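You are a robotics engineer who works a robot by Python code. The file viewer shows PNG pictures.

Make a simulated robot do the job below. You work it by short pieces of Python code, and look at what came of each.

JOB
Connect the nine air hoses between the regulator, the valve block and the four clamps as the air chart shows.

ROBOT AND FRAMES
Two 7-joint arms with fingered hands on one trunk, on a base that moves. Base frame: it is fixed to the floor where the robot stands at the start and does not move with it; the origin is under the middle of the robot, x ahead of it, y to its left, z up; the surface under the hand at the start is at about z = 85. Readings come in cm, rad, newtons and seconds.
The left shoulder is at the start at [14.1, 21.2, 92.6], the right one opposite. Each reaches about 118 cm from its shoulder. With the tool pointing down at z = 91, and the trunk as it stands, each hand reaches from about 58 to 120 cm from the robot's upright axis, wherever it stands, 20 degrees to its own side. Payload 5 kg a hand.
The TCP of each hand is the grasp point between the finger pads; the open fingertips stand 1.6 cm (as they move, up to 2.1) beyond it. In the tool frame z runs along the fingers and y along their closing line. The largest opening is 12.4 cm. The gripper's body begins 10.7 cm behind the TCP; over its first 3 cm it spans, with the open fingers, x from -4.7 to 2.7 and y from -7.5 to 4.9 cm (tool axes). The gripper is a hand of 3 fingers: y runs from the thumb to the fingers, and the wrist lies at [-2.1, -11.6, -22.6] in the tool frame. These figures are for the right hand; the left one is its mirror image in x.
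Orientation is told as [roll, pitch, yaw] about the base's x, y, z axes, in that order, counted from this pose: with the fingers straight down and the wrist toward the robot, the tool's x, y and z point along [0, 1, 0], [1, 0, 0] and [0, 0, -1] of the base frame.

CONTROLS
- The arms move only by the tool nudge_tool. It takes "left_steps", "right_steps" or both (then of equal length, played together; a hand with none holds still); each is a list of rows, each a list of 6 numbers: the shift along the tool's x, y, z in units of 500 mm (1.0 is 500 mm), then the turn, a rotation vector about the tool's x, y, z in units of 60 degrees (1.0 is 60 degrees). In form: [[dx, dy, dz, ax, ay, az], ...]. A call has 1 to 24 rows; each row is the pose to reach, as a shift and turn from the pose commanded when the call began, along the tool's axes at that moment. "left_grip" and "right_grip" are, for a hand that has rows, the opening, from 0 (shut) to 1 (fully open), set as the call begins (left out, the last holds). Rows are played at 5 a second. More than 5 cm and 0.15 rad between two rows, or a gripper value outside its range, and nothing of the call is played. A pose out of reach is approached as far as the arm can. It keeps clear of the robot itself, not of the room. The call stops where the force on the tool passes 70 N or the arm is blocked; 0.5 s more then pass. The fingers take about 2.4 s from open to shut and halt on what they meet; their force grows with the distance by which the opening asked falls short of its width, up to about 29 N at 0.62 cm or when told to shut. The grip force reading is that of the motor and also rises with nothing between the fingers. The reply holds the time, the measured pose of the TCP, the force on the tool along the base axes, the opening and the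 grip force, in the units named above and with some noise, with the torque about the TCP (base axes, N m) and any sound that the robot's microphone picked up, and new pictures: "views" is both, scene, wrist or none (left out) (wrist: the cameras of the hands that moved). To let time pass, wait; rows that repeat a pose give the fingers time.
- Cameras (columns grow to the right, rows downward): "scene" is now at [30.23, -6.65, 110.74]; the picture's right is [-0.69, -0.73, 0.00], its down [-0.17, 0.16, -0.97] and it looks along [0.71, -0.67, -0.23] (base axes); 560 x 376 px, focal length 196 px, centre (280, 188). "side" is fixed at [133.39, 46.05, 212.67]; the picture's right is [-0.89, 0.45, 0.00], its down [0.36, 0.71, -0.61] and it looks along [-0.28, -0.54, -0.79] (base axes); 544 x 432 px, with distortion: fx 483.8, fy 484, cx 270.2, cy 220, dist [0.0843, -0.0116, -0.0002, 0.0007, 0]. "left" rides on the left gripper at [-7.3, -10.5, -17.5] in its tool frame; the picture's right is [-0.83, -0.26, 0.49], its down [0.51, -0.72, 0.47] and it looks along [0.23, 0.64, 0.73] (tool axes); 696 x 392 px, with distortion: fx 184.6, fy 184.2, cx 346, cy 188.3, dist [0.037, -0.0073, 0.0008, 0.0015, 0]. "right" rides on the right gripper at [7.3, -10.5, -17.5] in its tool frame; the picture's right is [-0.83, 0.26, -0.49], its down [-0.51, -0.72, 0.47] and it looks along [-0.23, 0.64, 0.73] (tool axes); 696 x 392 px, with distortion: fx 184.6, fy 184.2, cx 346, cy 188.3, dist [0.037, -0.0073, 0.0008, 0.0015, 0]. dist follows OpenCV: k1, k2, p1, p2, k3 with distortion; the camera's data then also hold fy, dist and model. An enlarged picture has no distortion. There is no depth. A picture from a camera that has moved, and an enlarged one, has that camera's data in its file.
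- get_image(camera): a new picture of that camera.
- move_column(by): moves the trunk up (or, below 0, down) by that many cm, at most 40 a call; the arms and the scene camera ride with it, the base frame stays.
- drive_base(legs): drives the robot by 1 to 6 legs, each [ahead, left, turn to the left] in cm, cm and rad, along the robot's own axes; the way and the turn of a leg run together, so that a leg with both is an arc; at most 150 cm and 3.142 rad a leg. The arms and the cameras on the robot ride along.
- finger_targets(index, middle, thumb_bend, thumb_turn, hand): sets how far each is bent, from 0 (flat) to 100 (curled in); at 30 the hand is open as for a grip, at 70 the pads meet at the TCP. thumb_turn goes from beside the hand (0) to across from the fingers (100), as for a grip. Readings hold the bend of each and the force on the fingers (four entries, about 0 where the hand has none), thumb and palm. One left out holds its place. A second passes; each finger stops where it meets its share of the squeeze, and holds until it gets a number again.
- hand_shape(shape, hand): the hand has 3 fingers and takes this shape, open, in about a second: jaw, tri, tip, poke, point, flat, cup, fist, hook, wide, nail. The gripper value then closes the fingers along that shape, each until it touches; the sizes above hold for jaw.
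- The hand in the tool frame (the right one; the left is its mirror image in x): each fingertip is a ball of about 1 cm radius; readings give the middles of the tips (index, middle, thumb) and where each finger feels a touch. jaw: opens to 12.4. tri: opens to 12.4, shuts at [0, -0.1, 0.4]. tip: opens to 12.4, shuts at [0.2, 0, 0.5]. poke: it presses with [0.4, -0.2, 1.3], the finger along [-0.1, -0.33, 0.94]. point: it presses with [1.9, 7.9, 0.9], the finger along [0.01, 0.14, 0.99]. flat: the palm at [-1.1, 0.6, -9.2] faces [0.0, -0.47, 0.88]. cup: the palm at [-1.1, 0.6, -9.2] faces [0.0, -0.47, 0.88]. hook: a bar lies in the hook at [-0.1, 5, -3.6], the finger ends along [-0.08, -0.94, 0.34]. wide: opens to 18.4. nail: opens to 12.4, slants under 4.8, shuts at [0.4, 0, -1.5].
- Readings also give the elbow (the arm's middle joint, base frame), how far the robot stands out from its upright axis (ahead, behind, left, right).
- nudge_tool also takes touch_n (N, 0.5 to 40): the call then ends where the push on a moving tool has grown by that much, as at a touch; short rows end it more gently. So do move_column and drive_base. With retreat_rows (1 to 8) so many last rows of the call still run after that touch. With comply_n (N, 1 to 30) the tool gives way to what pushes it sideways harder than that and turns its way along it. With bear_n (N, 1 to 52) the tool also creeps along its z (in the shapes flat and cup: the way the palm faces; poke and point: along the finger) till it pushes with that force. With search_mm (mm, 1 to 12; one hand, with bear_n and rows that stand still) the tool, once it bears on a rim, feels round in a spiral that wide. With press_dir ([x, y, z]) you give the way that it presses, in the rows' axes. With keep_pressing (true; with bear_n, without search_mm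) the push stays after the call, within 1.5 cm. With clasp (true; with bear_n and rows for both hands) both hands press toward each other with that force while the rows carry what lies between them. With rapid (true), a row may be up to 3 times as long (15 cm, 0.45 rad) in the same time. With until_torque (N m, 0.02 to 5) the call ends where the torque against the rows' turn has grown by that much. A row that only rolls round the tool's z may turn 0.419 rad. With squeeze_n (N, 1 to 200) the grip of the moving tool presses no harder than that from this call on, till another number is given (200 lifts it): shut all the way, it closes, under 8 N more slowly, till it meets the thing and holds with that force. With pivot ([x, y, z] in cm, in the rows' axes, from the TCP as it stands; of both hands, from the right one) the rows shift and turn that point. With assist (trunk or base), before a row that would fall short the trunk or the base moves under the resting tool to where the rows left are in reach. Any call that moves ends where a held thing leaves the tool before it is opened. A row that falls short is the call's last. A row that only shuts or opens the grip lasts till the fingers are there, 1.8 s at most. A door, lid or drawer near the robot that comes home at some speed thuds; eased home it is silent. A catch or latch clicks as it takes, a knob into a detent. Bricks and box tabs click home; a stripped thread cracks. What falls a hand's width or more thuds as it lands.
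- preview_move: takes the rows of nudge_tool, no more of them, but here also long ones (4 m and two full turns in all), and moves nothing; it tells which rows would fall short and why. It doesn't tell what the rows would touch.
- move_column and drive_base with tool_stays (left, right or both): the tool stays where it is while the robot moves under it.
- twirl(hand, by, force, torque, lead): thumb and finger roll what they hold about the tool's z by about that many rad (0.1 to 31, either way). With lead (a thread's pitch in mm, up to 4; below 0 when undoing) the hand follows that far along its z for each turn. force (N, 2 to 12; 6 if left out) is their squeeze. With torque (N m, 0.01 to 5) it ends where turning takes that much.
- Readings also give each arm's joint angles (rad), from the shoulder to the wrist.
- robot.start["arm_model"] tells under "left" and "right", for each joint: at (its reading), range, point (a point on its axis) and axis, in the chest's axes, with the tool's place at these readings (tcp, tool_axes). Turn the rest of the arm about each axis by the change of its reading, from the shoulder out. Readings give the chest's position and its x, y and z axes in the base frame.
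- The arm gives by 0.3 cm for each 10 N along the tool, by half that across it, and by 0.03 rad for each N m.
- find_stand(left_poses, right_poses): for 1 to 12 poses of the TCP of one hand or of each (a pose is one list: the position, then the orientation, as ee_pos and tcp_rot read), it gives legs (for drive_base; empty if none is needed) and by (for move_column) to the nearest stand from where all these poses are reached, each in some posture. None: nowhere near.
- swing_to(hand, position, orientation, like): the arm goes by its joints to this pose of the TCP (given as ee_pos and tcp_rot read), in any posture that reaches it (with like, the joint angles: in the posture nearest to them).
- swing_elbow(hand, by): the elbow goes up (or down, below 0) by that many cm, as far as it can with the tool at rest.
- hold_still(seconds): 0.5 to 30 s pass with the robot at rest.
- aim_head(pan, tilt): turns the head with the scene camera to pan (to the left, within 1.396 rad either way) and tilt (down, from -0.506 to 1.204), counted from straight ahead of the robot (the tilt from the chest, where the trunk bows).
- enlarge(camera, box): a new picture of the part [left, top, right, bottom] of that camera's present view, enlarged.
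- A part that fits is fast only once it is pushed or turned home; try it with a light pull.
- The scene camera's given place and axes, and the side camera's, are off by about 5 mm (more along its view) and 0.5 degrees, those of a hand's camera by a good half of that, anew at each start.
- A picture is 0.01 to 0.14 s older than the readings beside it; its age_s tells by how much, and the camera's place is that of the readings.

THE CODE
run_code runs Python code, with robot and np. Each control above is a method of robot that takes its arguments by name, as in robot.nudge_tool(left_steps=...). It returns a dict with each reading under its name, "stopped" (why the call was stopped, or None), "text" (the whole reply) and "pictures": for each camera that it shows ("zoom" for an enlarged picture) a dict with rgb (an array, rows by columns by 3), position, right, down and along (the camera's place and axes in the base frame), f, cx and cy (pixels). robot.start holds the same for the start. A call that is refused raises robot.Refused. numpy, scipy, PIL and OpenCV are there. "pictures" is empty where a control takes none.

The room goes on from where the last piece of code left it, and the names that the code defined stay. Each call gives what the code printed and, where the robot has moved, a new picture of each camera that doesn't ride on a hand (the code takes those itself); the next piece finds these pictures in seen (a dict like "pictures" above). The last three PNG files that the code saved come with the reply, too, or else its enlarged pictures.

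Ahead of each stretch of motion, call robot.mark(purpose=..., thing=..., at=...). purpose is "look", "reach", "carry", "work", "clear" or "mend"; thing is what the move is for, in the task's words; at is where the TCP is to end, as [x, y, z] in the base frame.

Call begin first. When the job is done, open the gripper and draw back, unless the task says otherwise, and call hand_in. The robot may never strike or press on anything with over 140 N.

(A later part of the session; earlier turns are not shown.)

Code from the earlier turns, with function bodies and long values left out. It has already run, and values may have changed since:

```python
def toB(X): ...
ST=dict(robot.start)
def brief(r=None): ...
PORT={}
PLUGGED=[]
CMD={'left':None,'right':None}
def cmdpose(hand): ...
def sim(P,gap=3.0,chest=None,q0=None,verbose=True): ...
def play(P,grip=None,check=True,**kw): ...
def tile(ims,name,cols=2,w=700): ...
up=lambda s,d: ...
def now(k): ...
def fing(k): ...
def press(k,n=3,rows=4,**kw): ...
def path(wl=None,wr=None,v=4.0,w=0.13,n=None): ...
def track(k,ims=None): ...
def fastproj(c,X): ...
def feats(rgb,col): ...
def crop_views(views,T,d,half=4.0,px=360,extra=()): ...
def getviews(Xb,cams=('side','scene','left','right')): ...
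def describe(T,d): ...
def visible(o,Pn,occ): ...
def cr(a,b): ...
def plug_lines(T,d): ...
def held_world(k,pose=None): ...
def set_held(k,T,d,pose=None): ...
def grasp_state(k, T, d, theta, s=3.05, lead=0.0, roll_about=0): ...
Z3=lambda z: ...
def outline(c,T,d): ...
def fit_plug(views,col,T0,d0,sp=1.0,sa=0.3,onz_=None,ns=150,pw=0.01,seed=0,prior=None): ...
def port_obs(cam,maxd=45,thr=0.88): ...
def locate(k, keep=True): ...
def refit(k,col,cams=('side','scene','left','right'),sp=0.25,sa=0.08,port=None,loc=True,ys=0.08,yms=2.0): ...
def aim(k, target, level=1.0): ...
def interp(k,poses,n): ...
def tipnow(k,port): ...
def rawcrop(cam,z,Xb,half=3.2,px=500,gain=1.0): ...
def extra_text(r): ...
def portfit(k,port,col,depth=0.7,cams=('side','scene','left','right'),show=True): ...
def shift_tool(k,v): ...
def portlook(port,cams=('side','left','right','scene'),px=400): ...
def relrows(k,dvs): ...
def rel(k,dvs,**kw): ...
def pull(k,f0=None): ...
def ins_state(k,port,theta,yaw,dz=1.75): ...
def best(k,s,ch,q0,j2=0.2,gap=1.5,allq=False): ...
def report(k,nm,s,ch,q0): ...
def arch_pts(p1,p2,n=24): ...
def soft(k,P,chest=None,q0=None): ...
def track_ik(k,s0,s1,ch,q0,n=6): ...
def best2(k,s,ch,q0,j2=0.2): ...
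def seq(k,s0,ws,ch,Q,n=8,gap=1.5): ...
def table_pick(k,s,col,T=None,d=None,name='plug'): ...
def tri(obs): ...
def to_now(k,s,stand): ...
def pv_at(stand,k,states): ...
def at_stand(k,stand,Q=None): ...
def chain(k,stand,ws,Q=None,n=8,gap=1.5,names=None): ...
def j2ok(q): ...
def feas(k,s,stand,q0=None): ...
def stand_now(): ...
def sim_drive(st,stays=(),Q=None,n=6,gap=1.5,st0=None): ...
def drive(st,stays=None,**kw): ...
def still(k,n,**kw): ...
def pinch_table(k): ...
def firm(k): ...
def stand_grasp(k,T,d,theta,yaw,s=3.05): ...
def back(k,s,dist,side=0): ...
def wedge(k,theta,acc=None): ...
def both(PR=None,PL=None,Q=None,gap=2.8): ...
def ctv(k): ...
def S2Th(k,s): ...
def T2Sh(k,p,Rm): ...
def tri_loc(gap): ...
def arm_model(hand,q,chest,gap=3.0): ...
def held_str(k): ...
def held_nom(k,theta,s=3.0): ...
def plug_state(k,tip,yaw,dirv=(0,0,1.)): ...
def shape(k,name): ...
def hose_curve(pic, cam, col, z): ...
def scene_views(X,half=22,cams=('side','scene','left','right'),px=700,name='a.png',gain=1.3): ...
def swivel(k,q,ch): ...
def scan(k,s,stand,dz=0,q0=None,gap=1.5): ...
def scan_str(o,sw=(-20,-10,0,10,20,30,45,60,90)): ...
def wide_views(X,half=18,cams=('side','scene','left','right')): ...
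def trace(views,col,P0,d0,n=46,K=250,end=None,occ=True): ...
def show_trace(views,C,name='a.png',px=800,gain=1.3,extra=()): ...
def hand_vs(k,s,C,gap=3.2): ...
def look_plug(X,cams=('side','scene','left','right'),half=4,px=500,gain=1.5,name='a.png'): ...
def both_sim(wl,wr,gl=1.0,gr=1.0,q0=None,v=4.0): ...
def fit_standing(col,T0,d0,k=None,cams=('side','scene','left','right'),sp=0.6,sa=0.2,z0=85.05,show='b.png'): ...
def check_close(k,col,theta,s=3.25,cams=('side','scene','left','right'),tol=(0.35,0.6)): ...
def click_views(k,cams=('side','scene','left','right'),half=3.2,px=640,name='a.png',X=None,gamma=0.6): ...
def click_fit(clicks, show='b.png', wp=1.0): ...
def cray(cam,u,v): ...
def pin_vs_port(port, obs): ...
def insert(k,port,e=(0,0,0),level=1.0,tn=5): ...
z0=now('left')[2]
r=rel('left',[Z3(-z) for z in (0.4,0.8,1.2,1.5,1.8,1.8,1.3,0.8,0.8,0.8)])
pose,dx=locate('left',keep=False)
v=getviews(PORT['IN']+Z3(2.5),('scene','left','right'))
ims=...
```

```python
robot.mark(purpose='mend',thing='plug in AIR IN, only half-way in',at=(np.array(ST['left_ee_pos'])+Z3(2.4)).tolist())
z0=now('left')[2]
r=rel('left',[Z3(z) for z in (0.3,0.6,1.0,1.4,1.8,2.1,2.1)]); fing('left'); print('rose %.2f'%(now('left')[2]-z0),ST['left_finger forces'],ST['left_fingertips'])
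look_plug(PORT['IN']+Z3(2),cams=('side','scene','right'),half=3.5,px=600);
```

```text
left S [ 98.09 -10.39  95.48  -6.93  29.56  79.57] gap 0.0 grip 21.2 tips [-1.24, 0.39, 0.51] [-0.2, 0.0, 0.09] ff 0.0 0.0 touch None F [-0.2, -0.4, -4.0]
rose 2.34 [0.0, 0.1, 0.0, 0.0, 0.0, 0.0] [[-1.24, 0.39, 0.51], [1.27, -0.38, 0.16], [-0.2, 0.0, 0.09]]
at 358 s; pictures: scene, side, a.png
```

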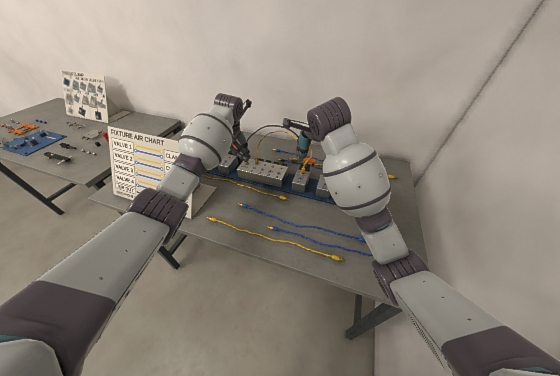

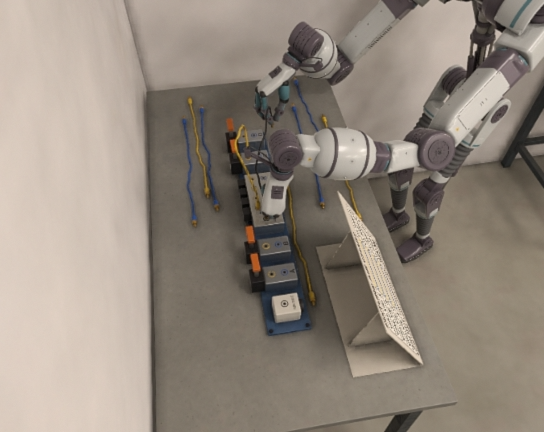

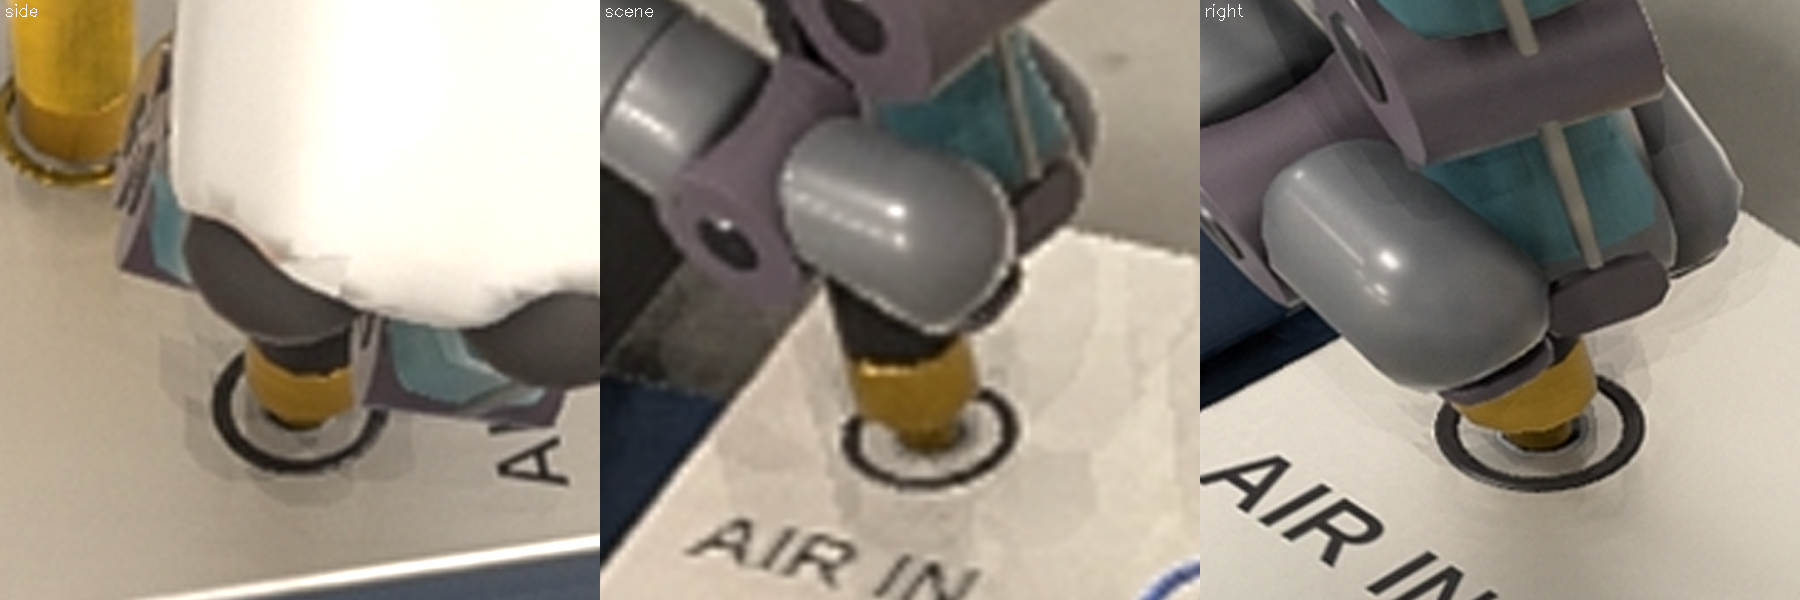

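```python
s=now('left'); tgt=np.r_[PORT['IN']+np.array([0,0,5.9]),-12,3,72]
P=path(wl=[s+np.array([0,0.1,0.3,0,-4,0]),tgt],v=0.8,w=0.08); sim(P,gap=2.5); soft('left',P)
robot.mark(purpose='mend',thing='plug in AIR IN, only half-way in',at=P['left'][-1][0].tolist())
r=play(P,grip={'left':0.22}); print(extra_text(r)); fing('left'); print(ST['left_finger forces'],ST['left_fingertips'])
look_plug(PORT['IN']+Z3(3.5),cams=('side','scene','left','right'),half=5,px=640);
```

```text
sim left N 8 | near 2.2 fa14 CHART 0 | chart 2.2 fa14 0 | ikerr 0.00 lim 0.27 q [ 1.21  0.32 -0.75  1.3   0.22 -1.63  1.49] elbow [ 46.76  -8.09 108.87]
 arms apart 12.5 wr1 MCP 7
  arches left 2.1 ttip 1y-Cy 0

left S [ 98.75  -9.12  97.1  -11.69   3.04  72.24] gap 2.84 grip 0.1 tips [-1.28, 2.29, 0.51] [0.06, -2.3, 0.31] ff 0.1 0.0 touch None F [-1.1, -0.6, 0.1]
[0.1, 0.0, 0.1, 0.0, 0.0, 0.1] [[-1.28, 2.29, 0.51], [1.28, 2.26, 0.56], [0.06, -2.3, 0.31]]
at 360 s; pictures: scene, side, a.png
```

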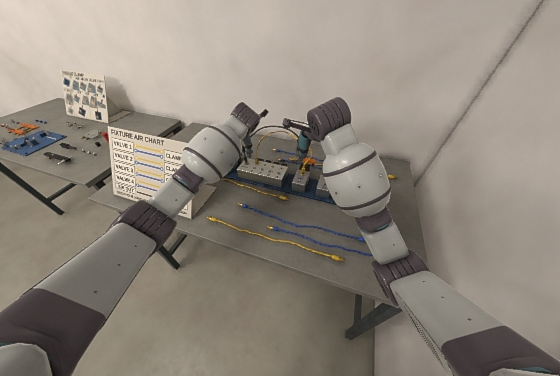

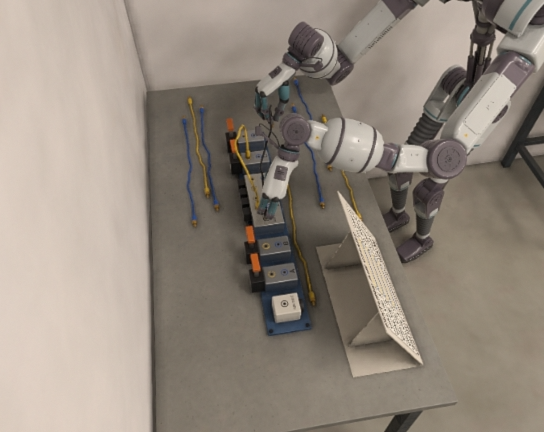

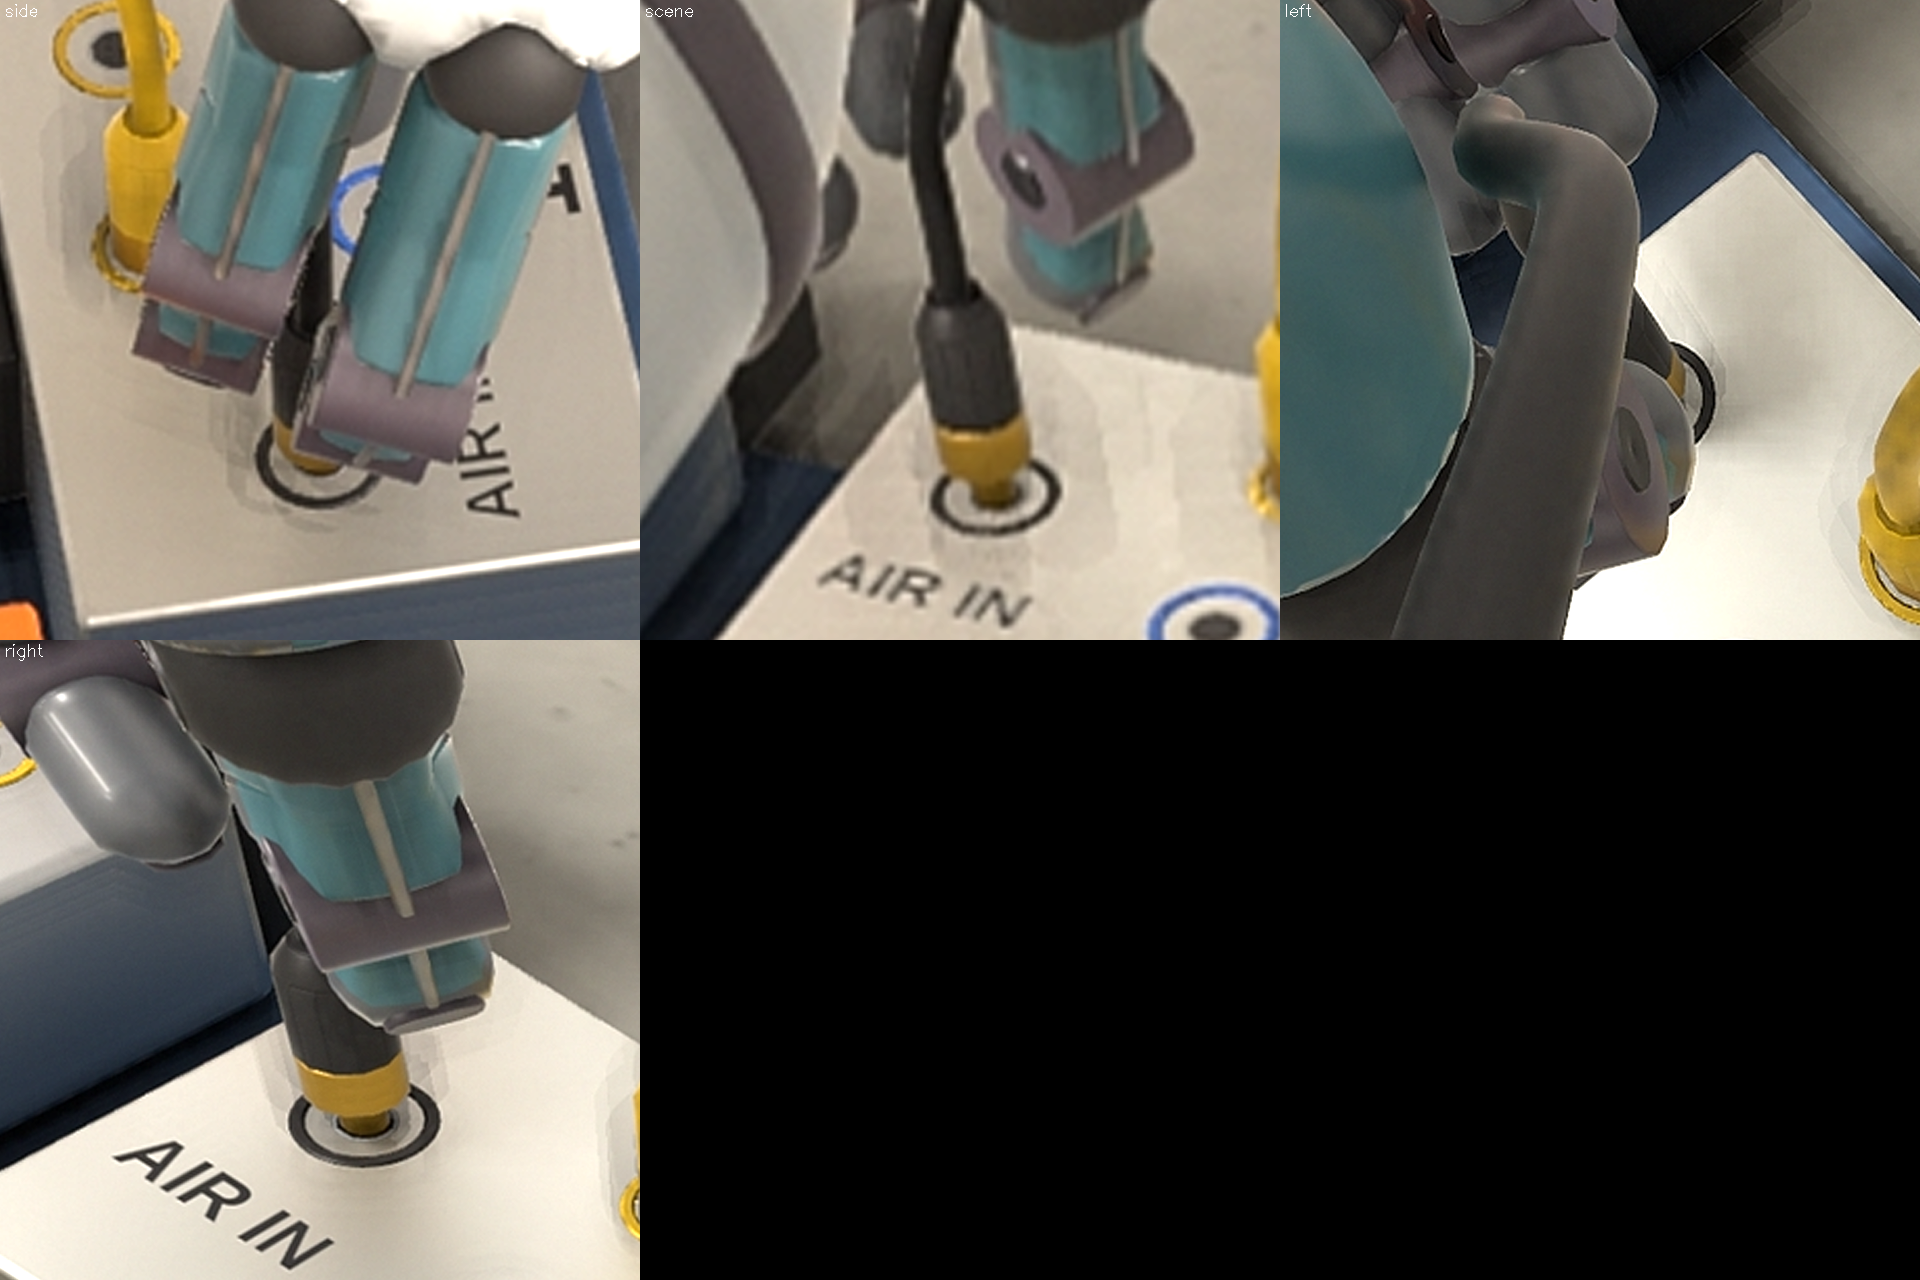

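```python
pose,dx=locate('left',keep=False); o=toB(pose[0]-cmdpose('left')[0])
tgt=np.r_[PORT['IN']+np.array([0,0,4.3])-o,-4,0,72]
P=path(wl=[tgt],v=0.7,w=0.07); sim(P,gap=0.5)
robot.mark(purpose='work',thing='press the plug home in AIR IN',at=(P['left'][-1][0]-Z3(1.2)).tolist())
r=play(P,grip={'left':0.004},squeeze_n=28); print(extra_text(r)); fing('left'); print(ST['left_finger forces'],ST['left_fingertips'])
for n in (10,15,20,25):
    r=press('left',n=n,rows=3); t=extra_text(r); print(n,t); fing('left'); print('   ',ST['left_finger forces'],ST['left_fingertips'])
    if 'snap' in t or now('left')[2]<93.3: break
look_plug(PORT['IN']+Z3(2),cams=('side','scene','right'),half=3.5,px=600);
```

```text
left ports ['4y', '3y', '3b', '2y', '2b', '1b'] shift [ 0.12  0.23 -0.14] | vs cmd [ 0.17 -0.17  0.11]
 sim left N 4 | near 2.7 ttip plug1y 3 | chart 6.7 fa14 0 | ikerr 0.00 lim 0.33 q [ 1.25  0.28 -0.83  1.21  0.18 -1.68  1.45] elbow [ 48.68  -9.44 110.28]
 arms apart 10.1 wr1 MCP 3

left S [98.64 -8.86 95.52 -3.95  0.06 72.29] gap 0.12 grip 0.0 tips [-1.38, 0.87, 0.59] [0.03, -1.5, 0.38] ff 0.4 0.1 touch [[-0.61, 0.31, 1.02], None, None] F [-0.1, -0.2, -0.7]
[0.4, 0.0, 0.1, 0.0, 0.1, 0.1] [[-1.38, 0.87, 0.59], [1.24, 0.91, 0.55], [0.03, -1.5, 0.38]]
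10 
left S [98.52 -8.93 95.27 -4.01 -0.17 72.24] gap 0.01 grip 5.5 tips [-1.26, 0.39, 0.5] [0.03, -1.1, 0.36] ff 3.3 5.9 touch [[-0.63, 0.33, 0.8], [0.58, 0.25, 1.03], [0.1, -0.27, 0.8]] F [-0.76, -0.09, 5.16]
    [3.3, 6.2, 0.0, 0.0, 5.9, 0.0] [[-1.26, 0.39, 0.5], [1.09, 0.23, 0.36], [0.03, -1.1, 0.36]]
15 
left S [98.52 -9.06 95.17 -4.07 -0.29 72.24] gap 0.01 grip 5.2 tips [-1.26, 0.39, 0.5] [0.03, -1.1, 0.36] ff 4.3 7.2 touch [[-0.61, 0.28, 0.76], [0.64, 0.28, 1.04], [0.0, -0.27, 0.74]] F [-0.85, -0.21, 10.08]
    [4.3, 6.7, 0.0, 0.1, 7.2, 0.0] [[-1.26, 0.39, 0.5], [1.09, 0.23, 0.36], [0.03, -1.1, 0.36]]
20 heard: snap
left S [98.51 -9.07 94.64 -4.07 -0.29 72.24] gap 0.01 grip 5.1 tips [-1.26, 0.39, 0.5] [-0.04, -0.86, 0.43] ff 4.9 7.2 touch [[-0.76, 0.27, 0.78], [0.54, 0.32, 1.07], [0.02, -0.19, 0.81]] F [-1.26, -0.32, 14.08]
    [4.9, 6.5, 0.0, 0.1, 7.2, 0.1] [[-1.26, 0.39, 0.5], [1.32, 0.09, 0.42], [-0.04, -0.86, 0.43]]
at 364 s; pictures: scene, side, a.png
```

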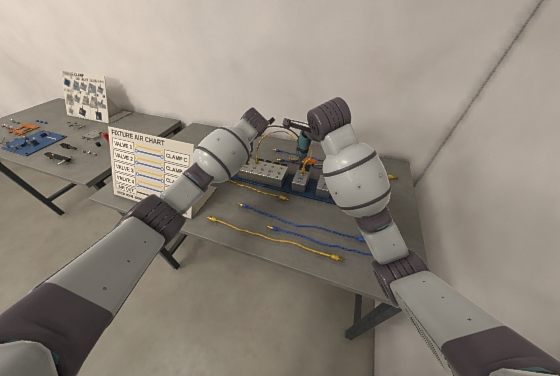

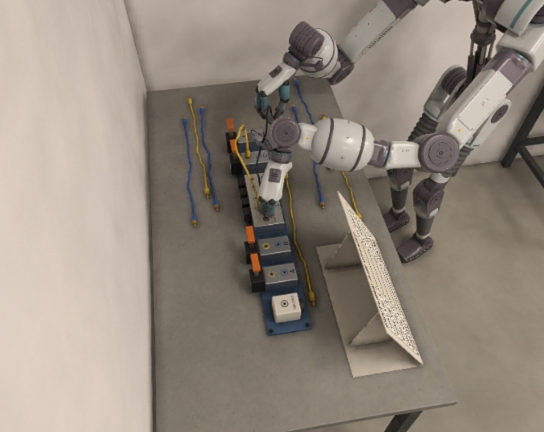

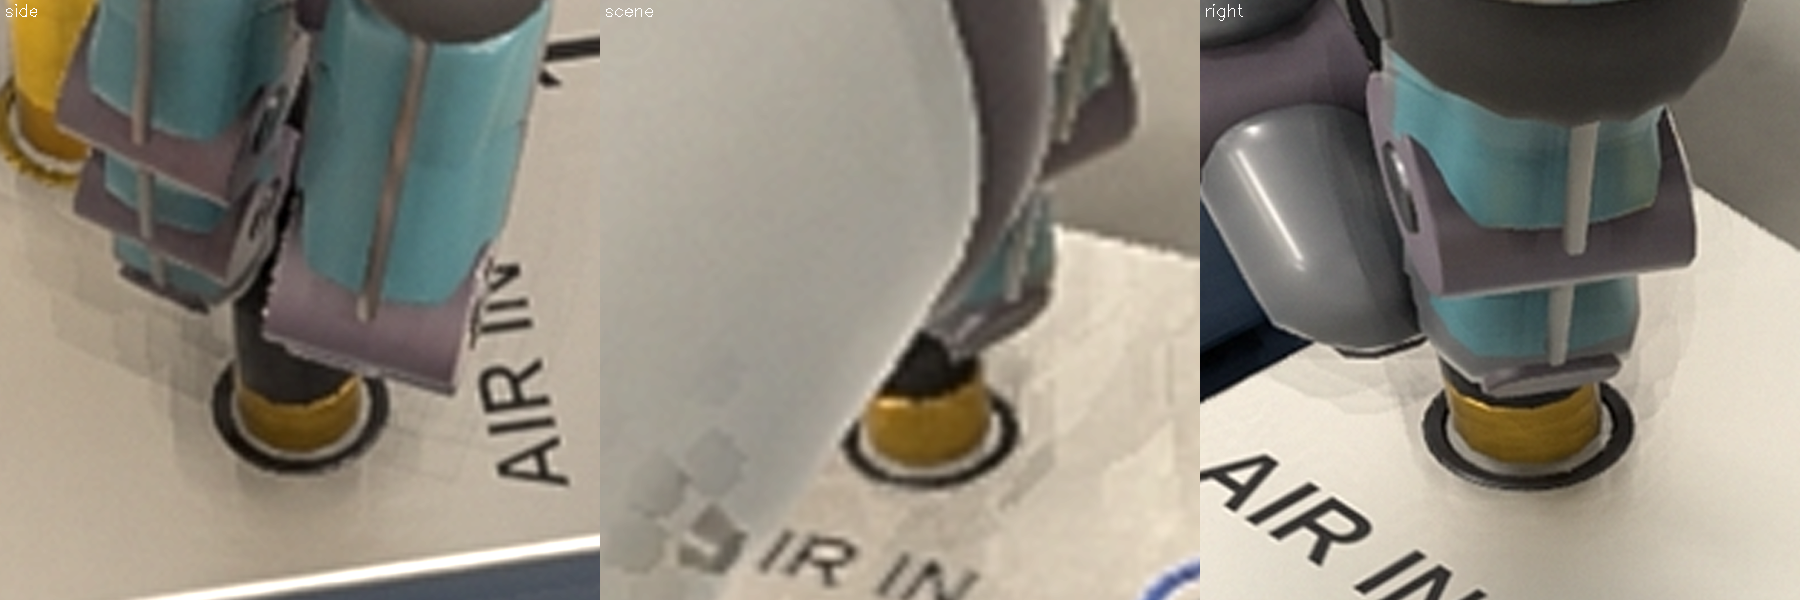

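```python
def goto(k,states,v=2.0,w=0.12,gap=1.5,grip=None,verbose=False,**kw):
    P=path(**{'wl' if k=='left' else 'wr':states},v=v,w=w)
    if verbose: sim(P,gap=gap); soft(k,P)
    return play(P,grip=None if grip is None else {k:grip},**kw)
robot.mark(purpose='work',thing='plug in AIR IN, light pull',at=(np.array(ST['left_ee_pos'])-Z3(1.3)).tolist())
r=rel('left',[Z3(0.8),Z3(0.8),Z3(0.1),Z3(-0.55)],left_grip=0.11); fing('left')
r=still('left',2,left_grip=0.0,squeeze_n=13); fing('left'); print(ST['left_finger forces'],ST['left_fingertips'])
r=pull('left')
look_plug(PORT['IN']+Z3(2),cams=('side','scene','right'),half=3.5,px=600);
```

```text
left S [98.56 -8.99 93.27 -3.9   0.06 72.35] gap 1.43 grip 0.1 tips [-1.17, 1.68, 0.55] [-0.03, -1.76, 0.28] ff 0.1 0.0 touch None F [-0.2, 0.1, 0.4]
left S [98.61 -8.98 93.26 -3.9   0.06 72.24] gap 0.21 grip 8.6 tips [-1.16, 1.05, 0.63] [0.04, -1.4, 0.3] ff 6.5 8.3 touch [[-0.54, 0.67, 0.5], [0.61, 0.54, 0.76], [-0.04, -0.62, 0.34]] F [0.16, 0.04, 0.26]
[6.5, 4.5, 0.1, 0.1, 8.3, 0.1] [[-1.16, 1.05, 0.63], [1.19, 0.95, 0.38], [0.04, -1.4, 0.3]]
left S [98.46 -9.01 93.38 -3.9   0.17 72.35] gap 0.05 grip 13.2 tips [-1.29, 0.95, 0.59] [-0.05, -1.23, 0.4] ff 7.0 11.3 touch [[-0.62, 0.58, 0.5], [0.55, 0.34, 0.58], [0.06, -0.46, 0.42]] F [0.69, -1.27, -6.01]
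pull 0.30: hand rose 0.12
at 368 s; pictures: scene, side, a.png
```

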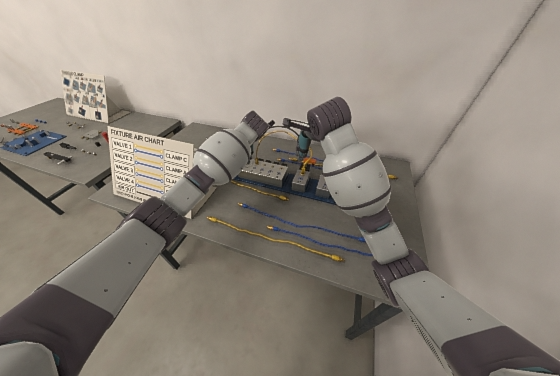

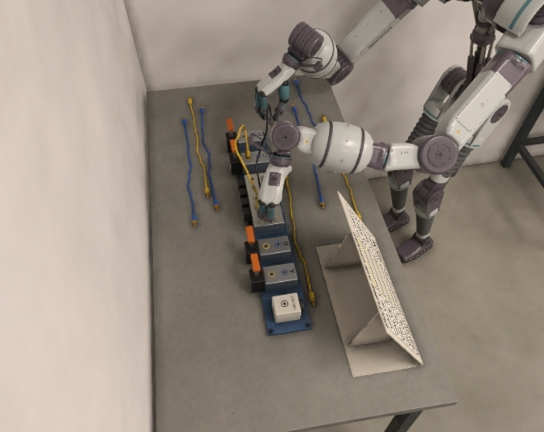

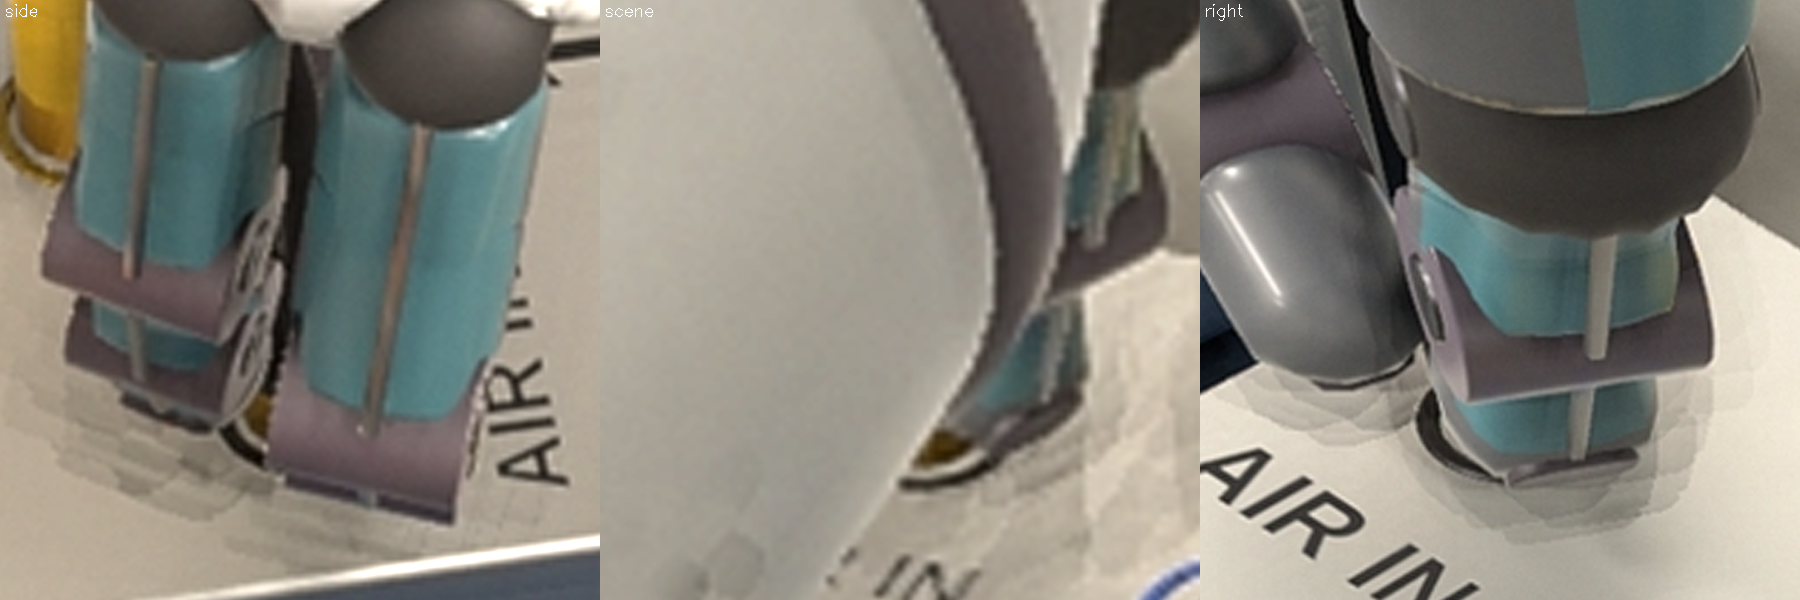

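```python
PLUGGED.append('IN'); CMD['left']=None
s=now('left')
WL=[up(s,3.5)+np.array([-0.8,0.2,0,0,0,0]),[91,-10,102,-4,-8,62],[80,-19,105,-3,-25,45],[66,-25,100,0,-32,30]]
P,Q=both_sim(WL,None,gl=2.4)
qR=chain('right',stand_now(),[[96,-31,115,8,-5,25],[106,-20,115,8,0,50]],Q=Q)
for SC in ((31,-38,48),(31,-41,52)):
    Q3=sim_drive(SC,stays=('right',),Q={'left':Q['left'],'right':qR})
    ho=plug_state('right',PORT['OUT']+Z3(1),92); q=chain('right',SC,[[107,5,110,8,0,80],up(ho,6),up(ho,-2.3)],Q=Q3)
```

```text
sim left N 13 | near 0.5 tip plugIN 0 | chart 7.3 fa19 0 | ikerr 0.00 lim 0.05 q [ 0.9   0.78 -1.25  2.46 -0.37 -1.74  1.39] elbow [ 25.26   4.32 105.63]
 arms apart 3.9 cam cam 6
  arches left -0.1 cam 1y-Cy 0
   r [ 96 -31 115   8  -5  25] near 6.2 el2 table | chart 32.9 | e0.0 lim0.29 q [ 1.13  0.2  -0.42  1.73  0.4  -1.69  0.48] el [ 67 -68 106]
   r [106 -20 115   8   0  50] near 13.4 el2 table | chart 30.5 | e0.0 lim0.35 q [ 1.44  0.04 -0.44  0.99  0.69 -1.45 -0.05] el [ 71 -58 119]
 drive left near 7.1 tip CHART | chart 7.1 tip | lim 0.05 e 0.0 q [ 0.9   0.78 -1.25  2.46 -0.37 -1.74  1.39] el [ 10  17 106] S [ 59.3  10.9 100.    0.  -32.   58.9]
 drive right near 7.4 el2 blkD | chart 30.6 tip | lim 0.20 e 0.0 q [ 0.72  0.74  0.2   2.01  0.92 -1.81  0.25] el [ 86 -57 104] S [106. -20. 115.   8.  -0.  50.]
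 apart 19.0
   r [107   5 110   8   0  80] near 6.9 el2 blkD | chart 23.1 | e0.0 lim0.23 q [ 1.12  0.49 -0.22  1.46  0.96 -1.62 -0.22] el [ 89 -38 109]
   r [ 98  21 101   5  -5  92] near 7.4 ttip armA | chart 8.9 | e0.0 lim0.41 q [ 1.14  0.27 -0.36  1.25  0.9  -1.38 -0.42] el [ 83 -28 107]
   r [98 21 93  5 -5 92] near 1.0 mtip reg | chart 8.3 | e0.0 lim0.64 q [ 1.07  0.26 -0.37  1.18  0.89 -1.28 -0.5 ] el [ 81 -29 104]
 drive left near 8.9 tip CHART | chart 8.9 tip | lim 0.05 e 0.0 q [ 0.9   0.78 -1.25  2.46 -0.37 -1.74  1.39] el [  6  12 106] S [ 55.9   9.8 100.    0.  -32.   62.9]
 drive right near 7.2 el2 blkD | chart 30.6 tip | lim 0.20 e 0.0 q [ 0.69  0.76  0.24  2.01  0.9  -1.8   0.27] el [ 87 -58 104] S [106. -20. 115.   8.  -0.  50.]
 apart 19.3
   r [107   5 110   8   0  80] near 6.6 el2 blkD | chart 23.5 | e0.0 lim0.23 q [ 1.11  0.53 -0.2   1.44  0.95 -1.61 -0.2 ] el [ 89 -39 109]
   r [ 98  21 101   5  -5  92] near 7.4 ttip armA | chart 9.2 | e0.0 lim0.43 q [ 1.15  0.3  -0.34  1.22  0.89 -1.37 -0.41] el [ 84 -29 108]
   r [98 21 93  5 -5 92] near 1.0 mtip reg | chart 8.6 | e0.0 lim0.65 q [ 1.08  0.29 -0.34  1.15  0.88 -1.26 -0.49] el [ 82 -30 105]
at 368 s; pictures: none, as the robot has not moved
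```

```python
WL=[up(s,3.5)+np.array([-0.8,0.2,0,0,0,0]),[90,-9,101,-4,-8,62],[78,-16,102,-3,-25,45],[66,-24,100,0,-32,30]]
WR=[[92,-37.5,108,10,-4,10],[93,-38,111,9,-5,12],[95,-37,114,8,-5,17],[99,-30,115.5,8,-4,30]]
P,Q=both_sim(WL,WR,gl=2.4)
robot.mark(purpose='clear',thing='plug in AIR IN',at=P['left'][-1][0].tolist())
r=play(P,grip={'left':0.18}); print(extra_text(r)); brief(); fing('right'); print(ST['right_finger forces'],ST['right_fingertips'])
scene_views([98,-20,108],half=22,name='a.png',px=800);
```

```text
sim left N 13 | near 0.5 tip plugIN 0 | chart 7.3 fa19 0 | ikerr 0.00 lim 0.05 q [ 0.86  0.8  -1.2   2.46 -0.36 -1.71  1.38] elbow [ 23.9    4.53 105.42]
 sim right N 13 | near 5.3 el2 table 0 | chart 33.5 tip 12 | ikerr 0.00 lim 0.24 q [ 1.19  0.19 -0.41  1.6   0.47 -1.64  0.37] elbow [ 68.19 -66.69 108.09]
 arms apart 10.0 wr1 PIP 0
  arches left -0.1 cam 1y-Cy 0
  arches right 3.1 tip 1y-Cy 12

t 371.5 stopped None base [0.89, -56.91, 0.036] chest [2.85, -56.72, 134.73] bow 15.2
  left tcpB [ 65.66 -24.23 100.53] F [0.6, -0.5, -0.1] gap 2.3 grip 0.1 elbowB [ 23.97   4.51 105.79] q [ 0.87  0.8  -1.19  2.46 -0.35 -1.71  1.38]
  right tcpB [ 98.62 -30.05 115.95] F [0.0, 1.1, -0.2] gap 0.2 grip 5.3 elbowB [ 68.74 -67.99 108.95] q [ 1.2   0.22 -0.45  1.6   0.52 -1.61  0.41]
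right S [ 98.84 -29.85 115.55   8.14  -3.9   30.01] gap 0.2 grip 5.3 tips [1.26, 0.9, 0.52] [0.12, -1.32, 0.25] ff 6.6 5.3 touch [[0.79, 0.59, 0.48], [-0.64, 0.53, 0.63], [-0.06, -0.44, 0.34]] F [0.0, 1.1, -0.2]
[6.6, 7.0, 0.1, 0.0, 5.3, 0.0] [[1.26, 0.9, 0.52], [-1.17, 0.91, 0.41], [0.12, -1.32, 0.25]]
at 372 s; pictures: scene, side, a.png
```

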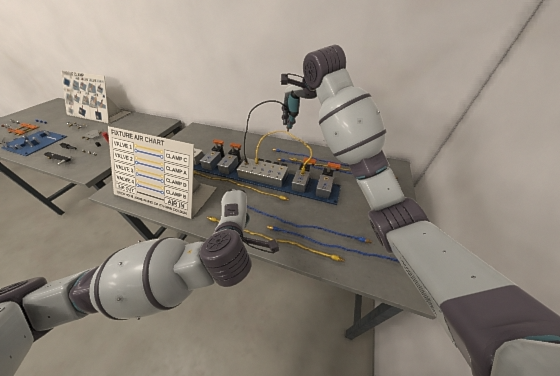

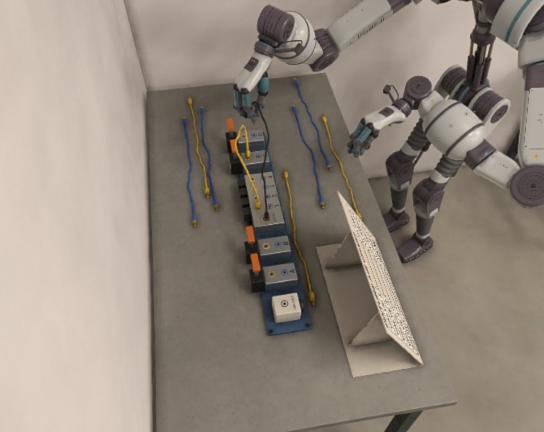

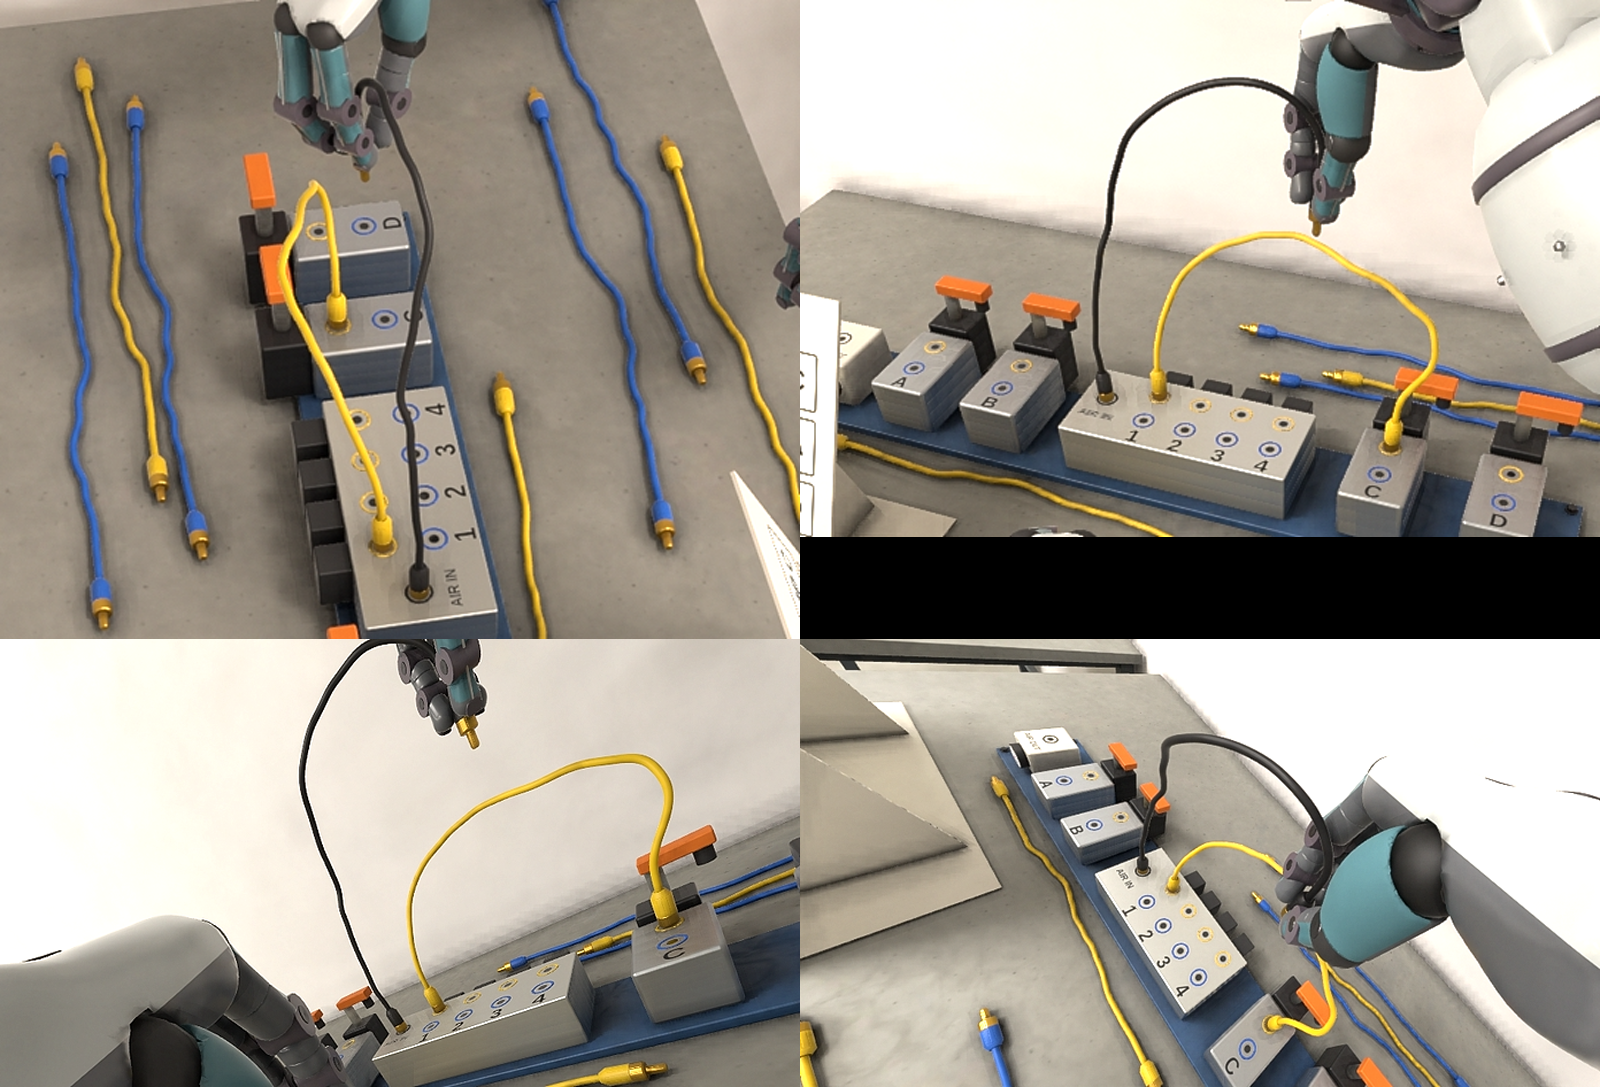

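```python
P,Q=both_sim(None,[[108,-20,114.5,7,-2,52]],gr=0.3,v=3.5)
SC=(31,-40,50)
Q3=sim_drive(SC,stays=('right',),Q=Q)
robot.mark(purpose='carry',thing='black hose to AIR OUT',at=P['right'][-1][0].tolist())
r=play(P); print(extra_text(r)); fing('right')
r=drive(SC,stays='right'); fing('right'); print(ST['right_finger forces'],ST['right_fingertips'])
scene_views([102,-8,108],half=24,name='a.png',px=800);
```

```text
sim right N 5 | near 16.1 el2 table 0 | chart 32.0 tip 2 | ikerr 0.00 lim 0.42 q [ 1.48  0.06 -0.49  0.91  0.75 -1.36 -0.12] elbow [ 71.85 -58.63 120.34]
 arms apart 16.5 cam el2 4
  arches right 2.2 ttip 1y-Cy 1
 drive left near 8.5 tip CHART | chart 8.5 tip | lim 0.05 e 0.0 q [ 0.87  0.8  -1.19  2.46 -0.35 -1.71  1.38] el [  6  14 106] S [ 57.1  10.9 100.3  -0.3 -32.1  61.1]
 drive right near 10.2 el2 blkD | chart 32.1 tip | lim 0.34 e 0.0 q [ 0.69  0.84  0.16  1.96  0.97 -1.66  0.24] el [ 88 -61 107] S [108.  -20.  114.5   7.   -2.   52. ]
 apart 21.3

right S [107.93 -20.06 114.66   7.16  -2.06  51.9 ] gap 0.21 grip 5.7 tips [1.26, 0.9, 0.52] [-0.05, -1.32, 0.32] ff 7.6 6.8 touch [[0.89, 0.56, 0.41], [-0.55, 0.5, 0.58], [0.03, -0.43, 0.36]] F [0.3, 1.0, -0.6]
t 378.3 stopped None base [18.51, -47.31, 0.569] chest [19.7, -46.51, 134.76] bow 15.2
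  left tcpB [ 57.46  10.06 100.46] F [0.1, 0.7, 1.0] gap 2.3 grip 0.1 elbowB [  6.61  13.41 105.53] q [ 0.87  0.81 -1.19  2.46 -0.35 -1.7   1.38]
  right tcpB [108.09 -20.69 115.11] F [0.2, -0.8, 0.4] gap 0.05 grip 5.4 elbowB [ 88.33 -63.47 108.58] q [ 0.68  0.89  0.13  1.96  1.01 -1.62  0.28]
stand [ 31.57 -39.8   49.66]
right S [108.22 -20.43 114.7    7.28  -2.06  51.61] gap 0.05 grip 5.4 tips [1.29, 0.89, 0.56] [-0.05, -1.32, 0.32] ff 7.4 5.0 touch [[0.83, 0.59, 0.53], [-0.51, 0.5, 0.56], [-0.04, -0.42, 0.39]] F [0.2, -0.8, 0.4]
[7.4, 7.7, 0.1, 0.1, 5.0, 0.0] [[1.29, 0.89, 0.56], [-1.17, 0.9, 0.5], [-0.05, -1.32, 0.32]]
at 378 s; pictures: scene, side, a.png
```

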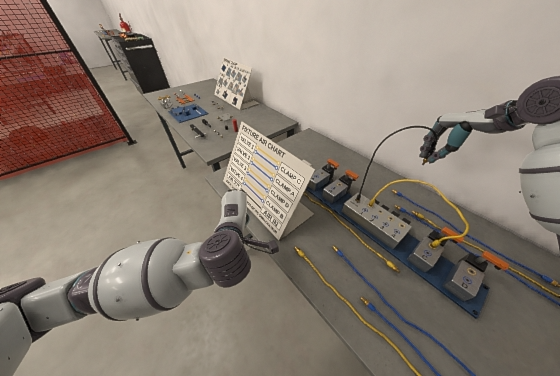

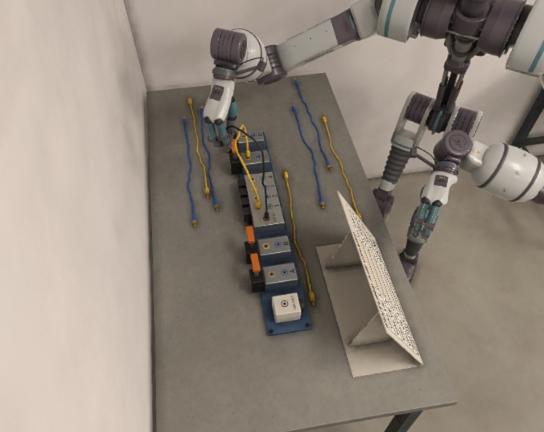

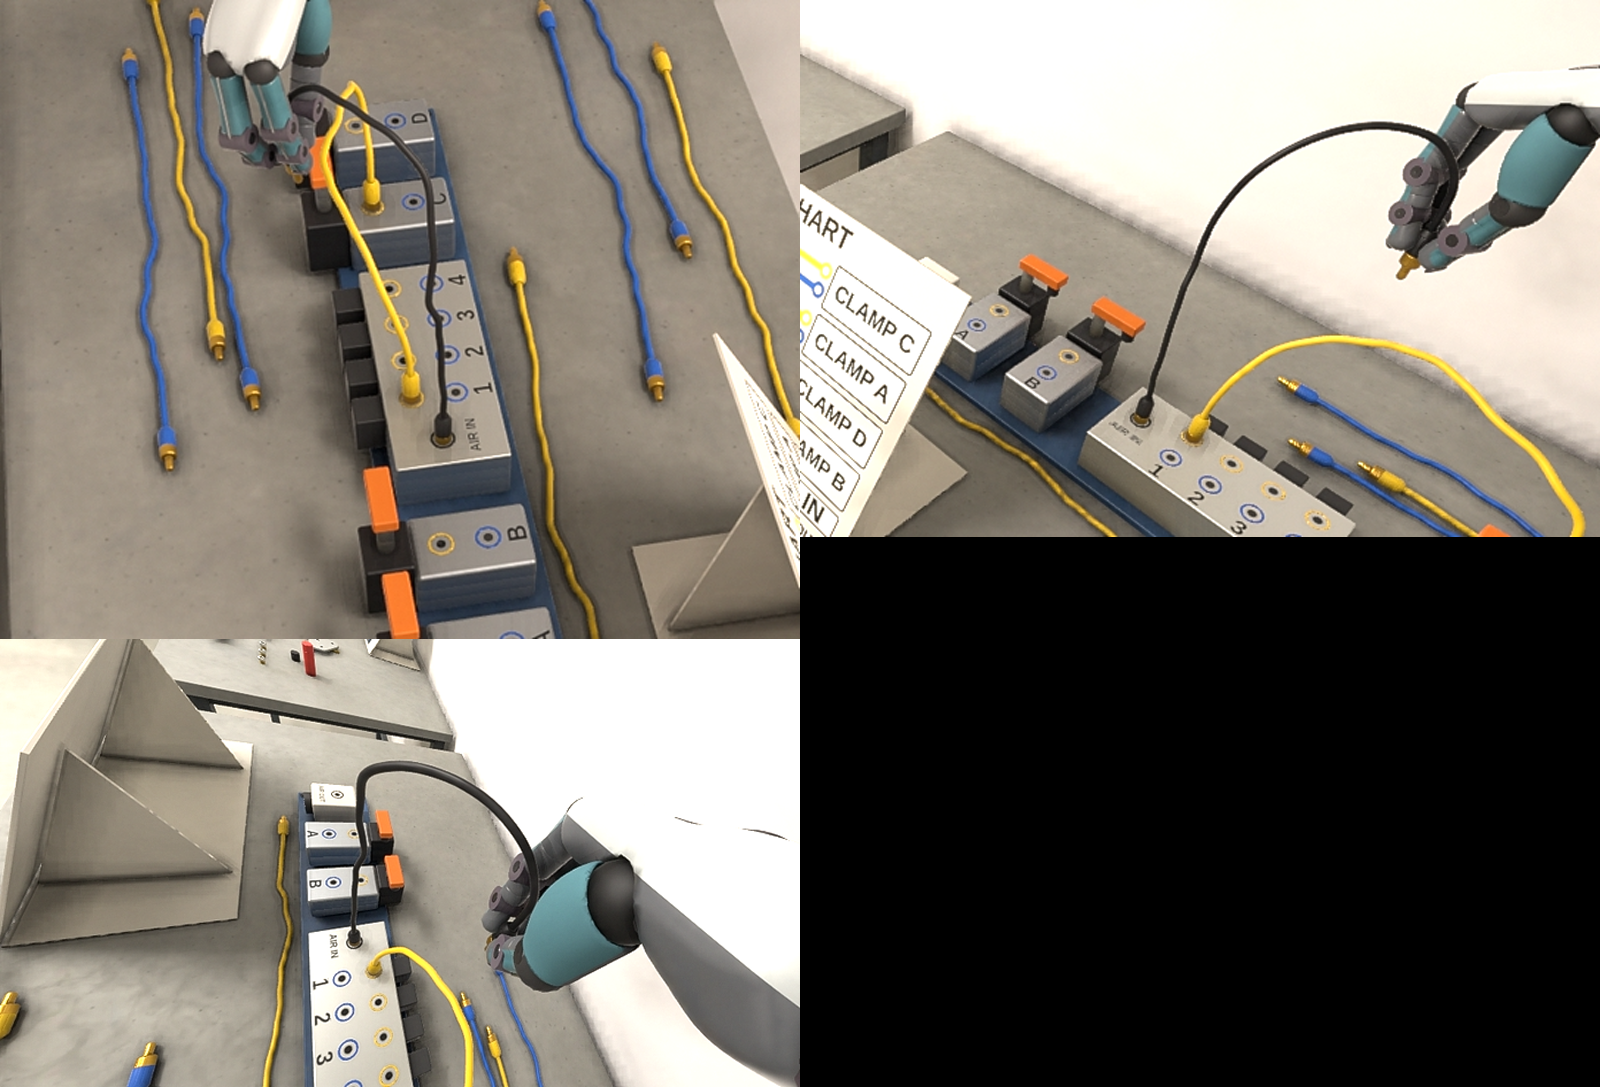

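```python
click_views('right',cams=('side','scene','right'),half=3.6)
```

```text
right ports ['4y', '4b', '3y', '3b', '2y', '2b', '1b'] shift [-0.08  0.1   0.03] | vs cmd [-0.27  0.1   0.13]
['side', 'scene', 'right']
at 378 s; pictures: a.png
```

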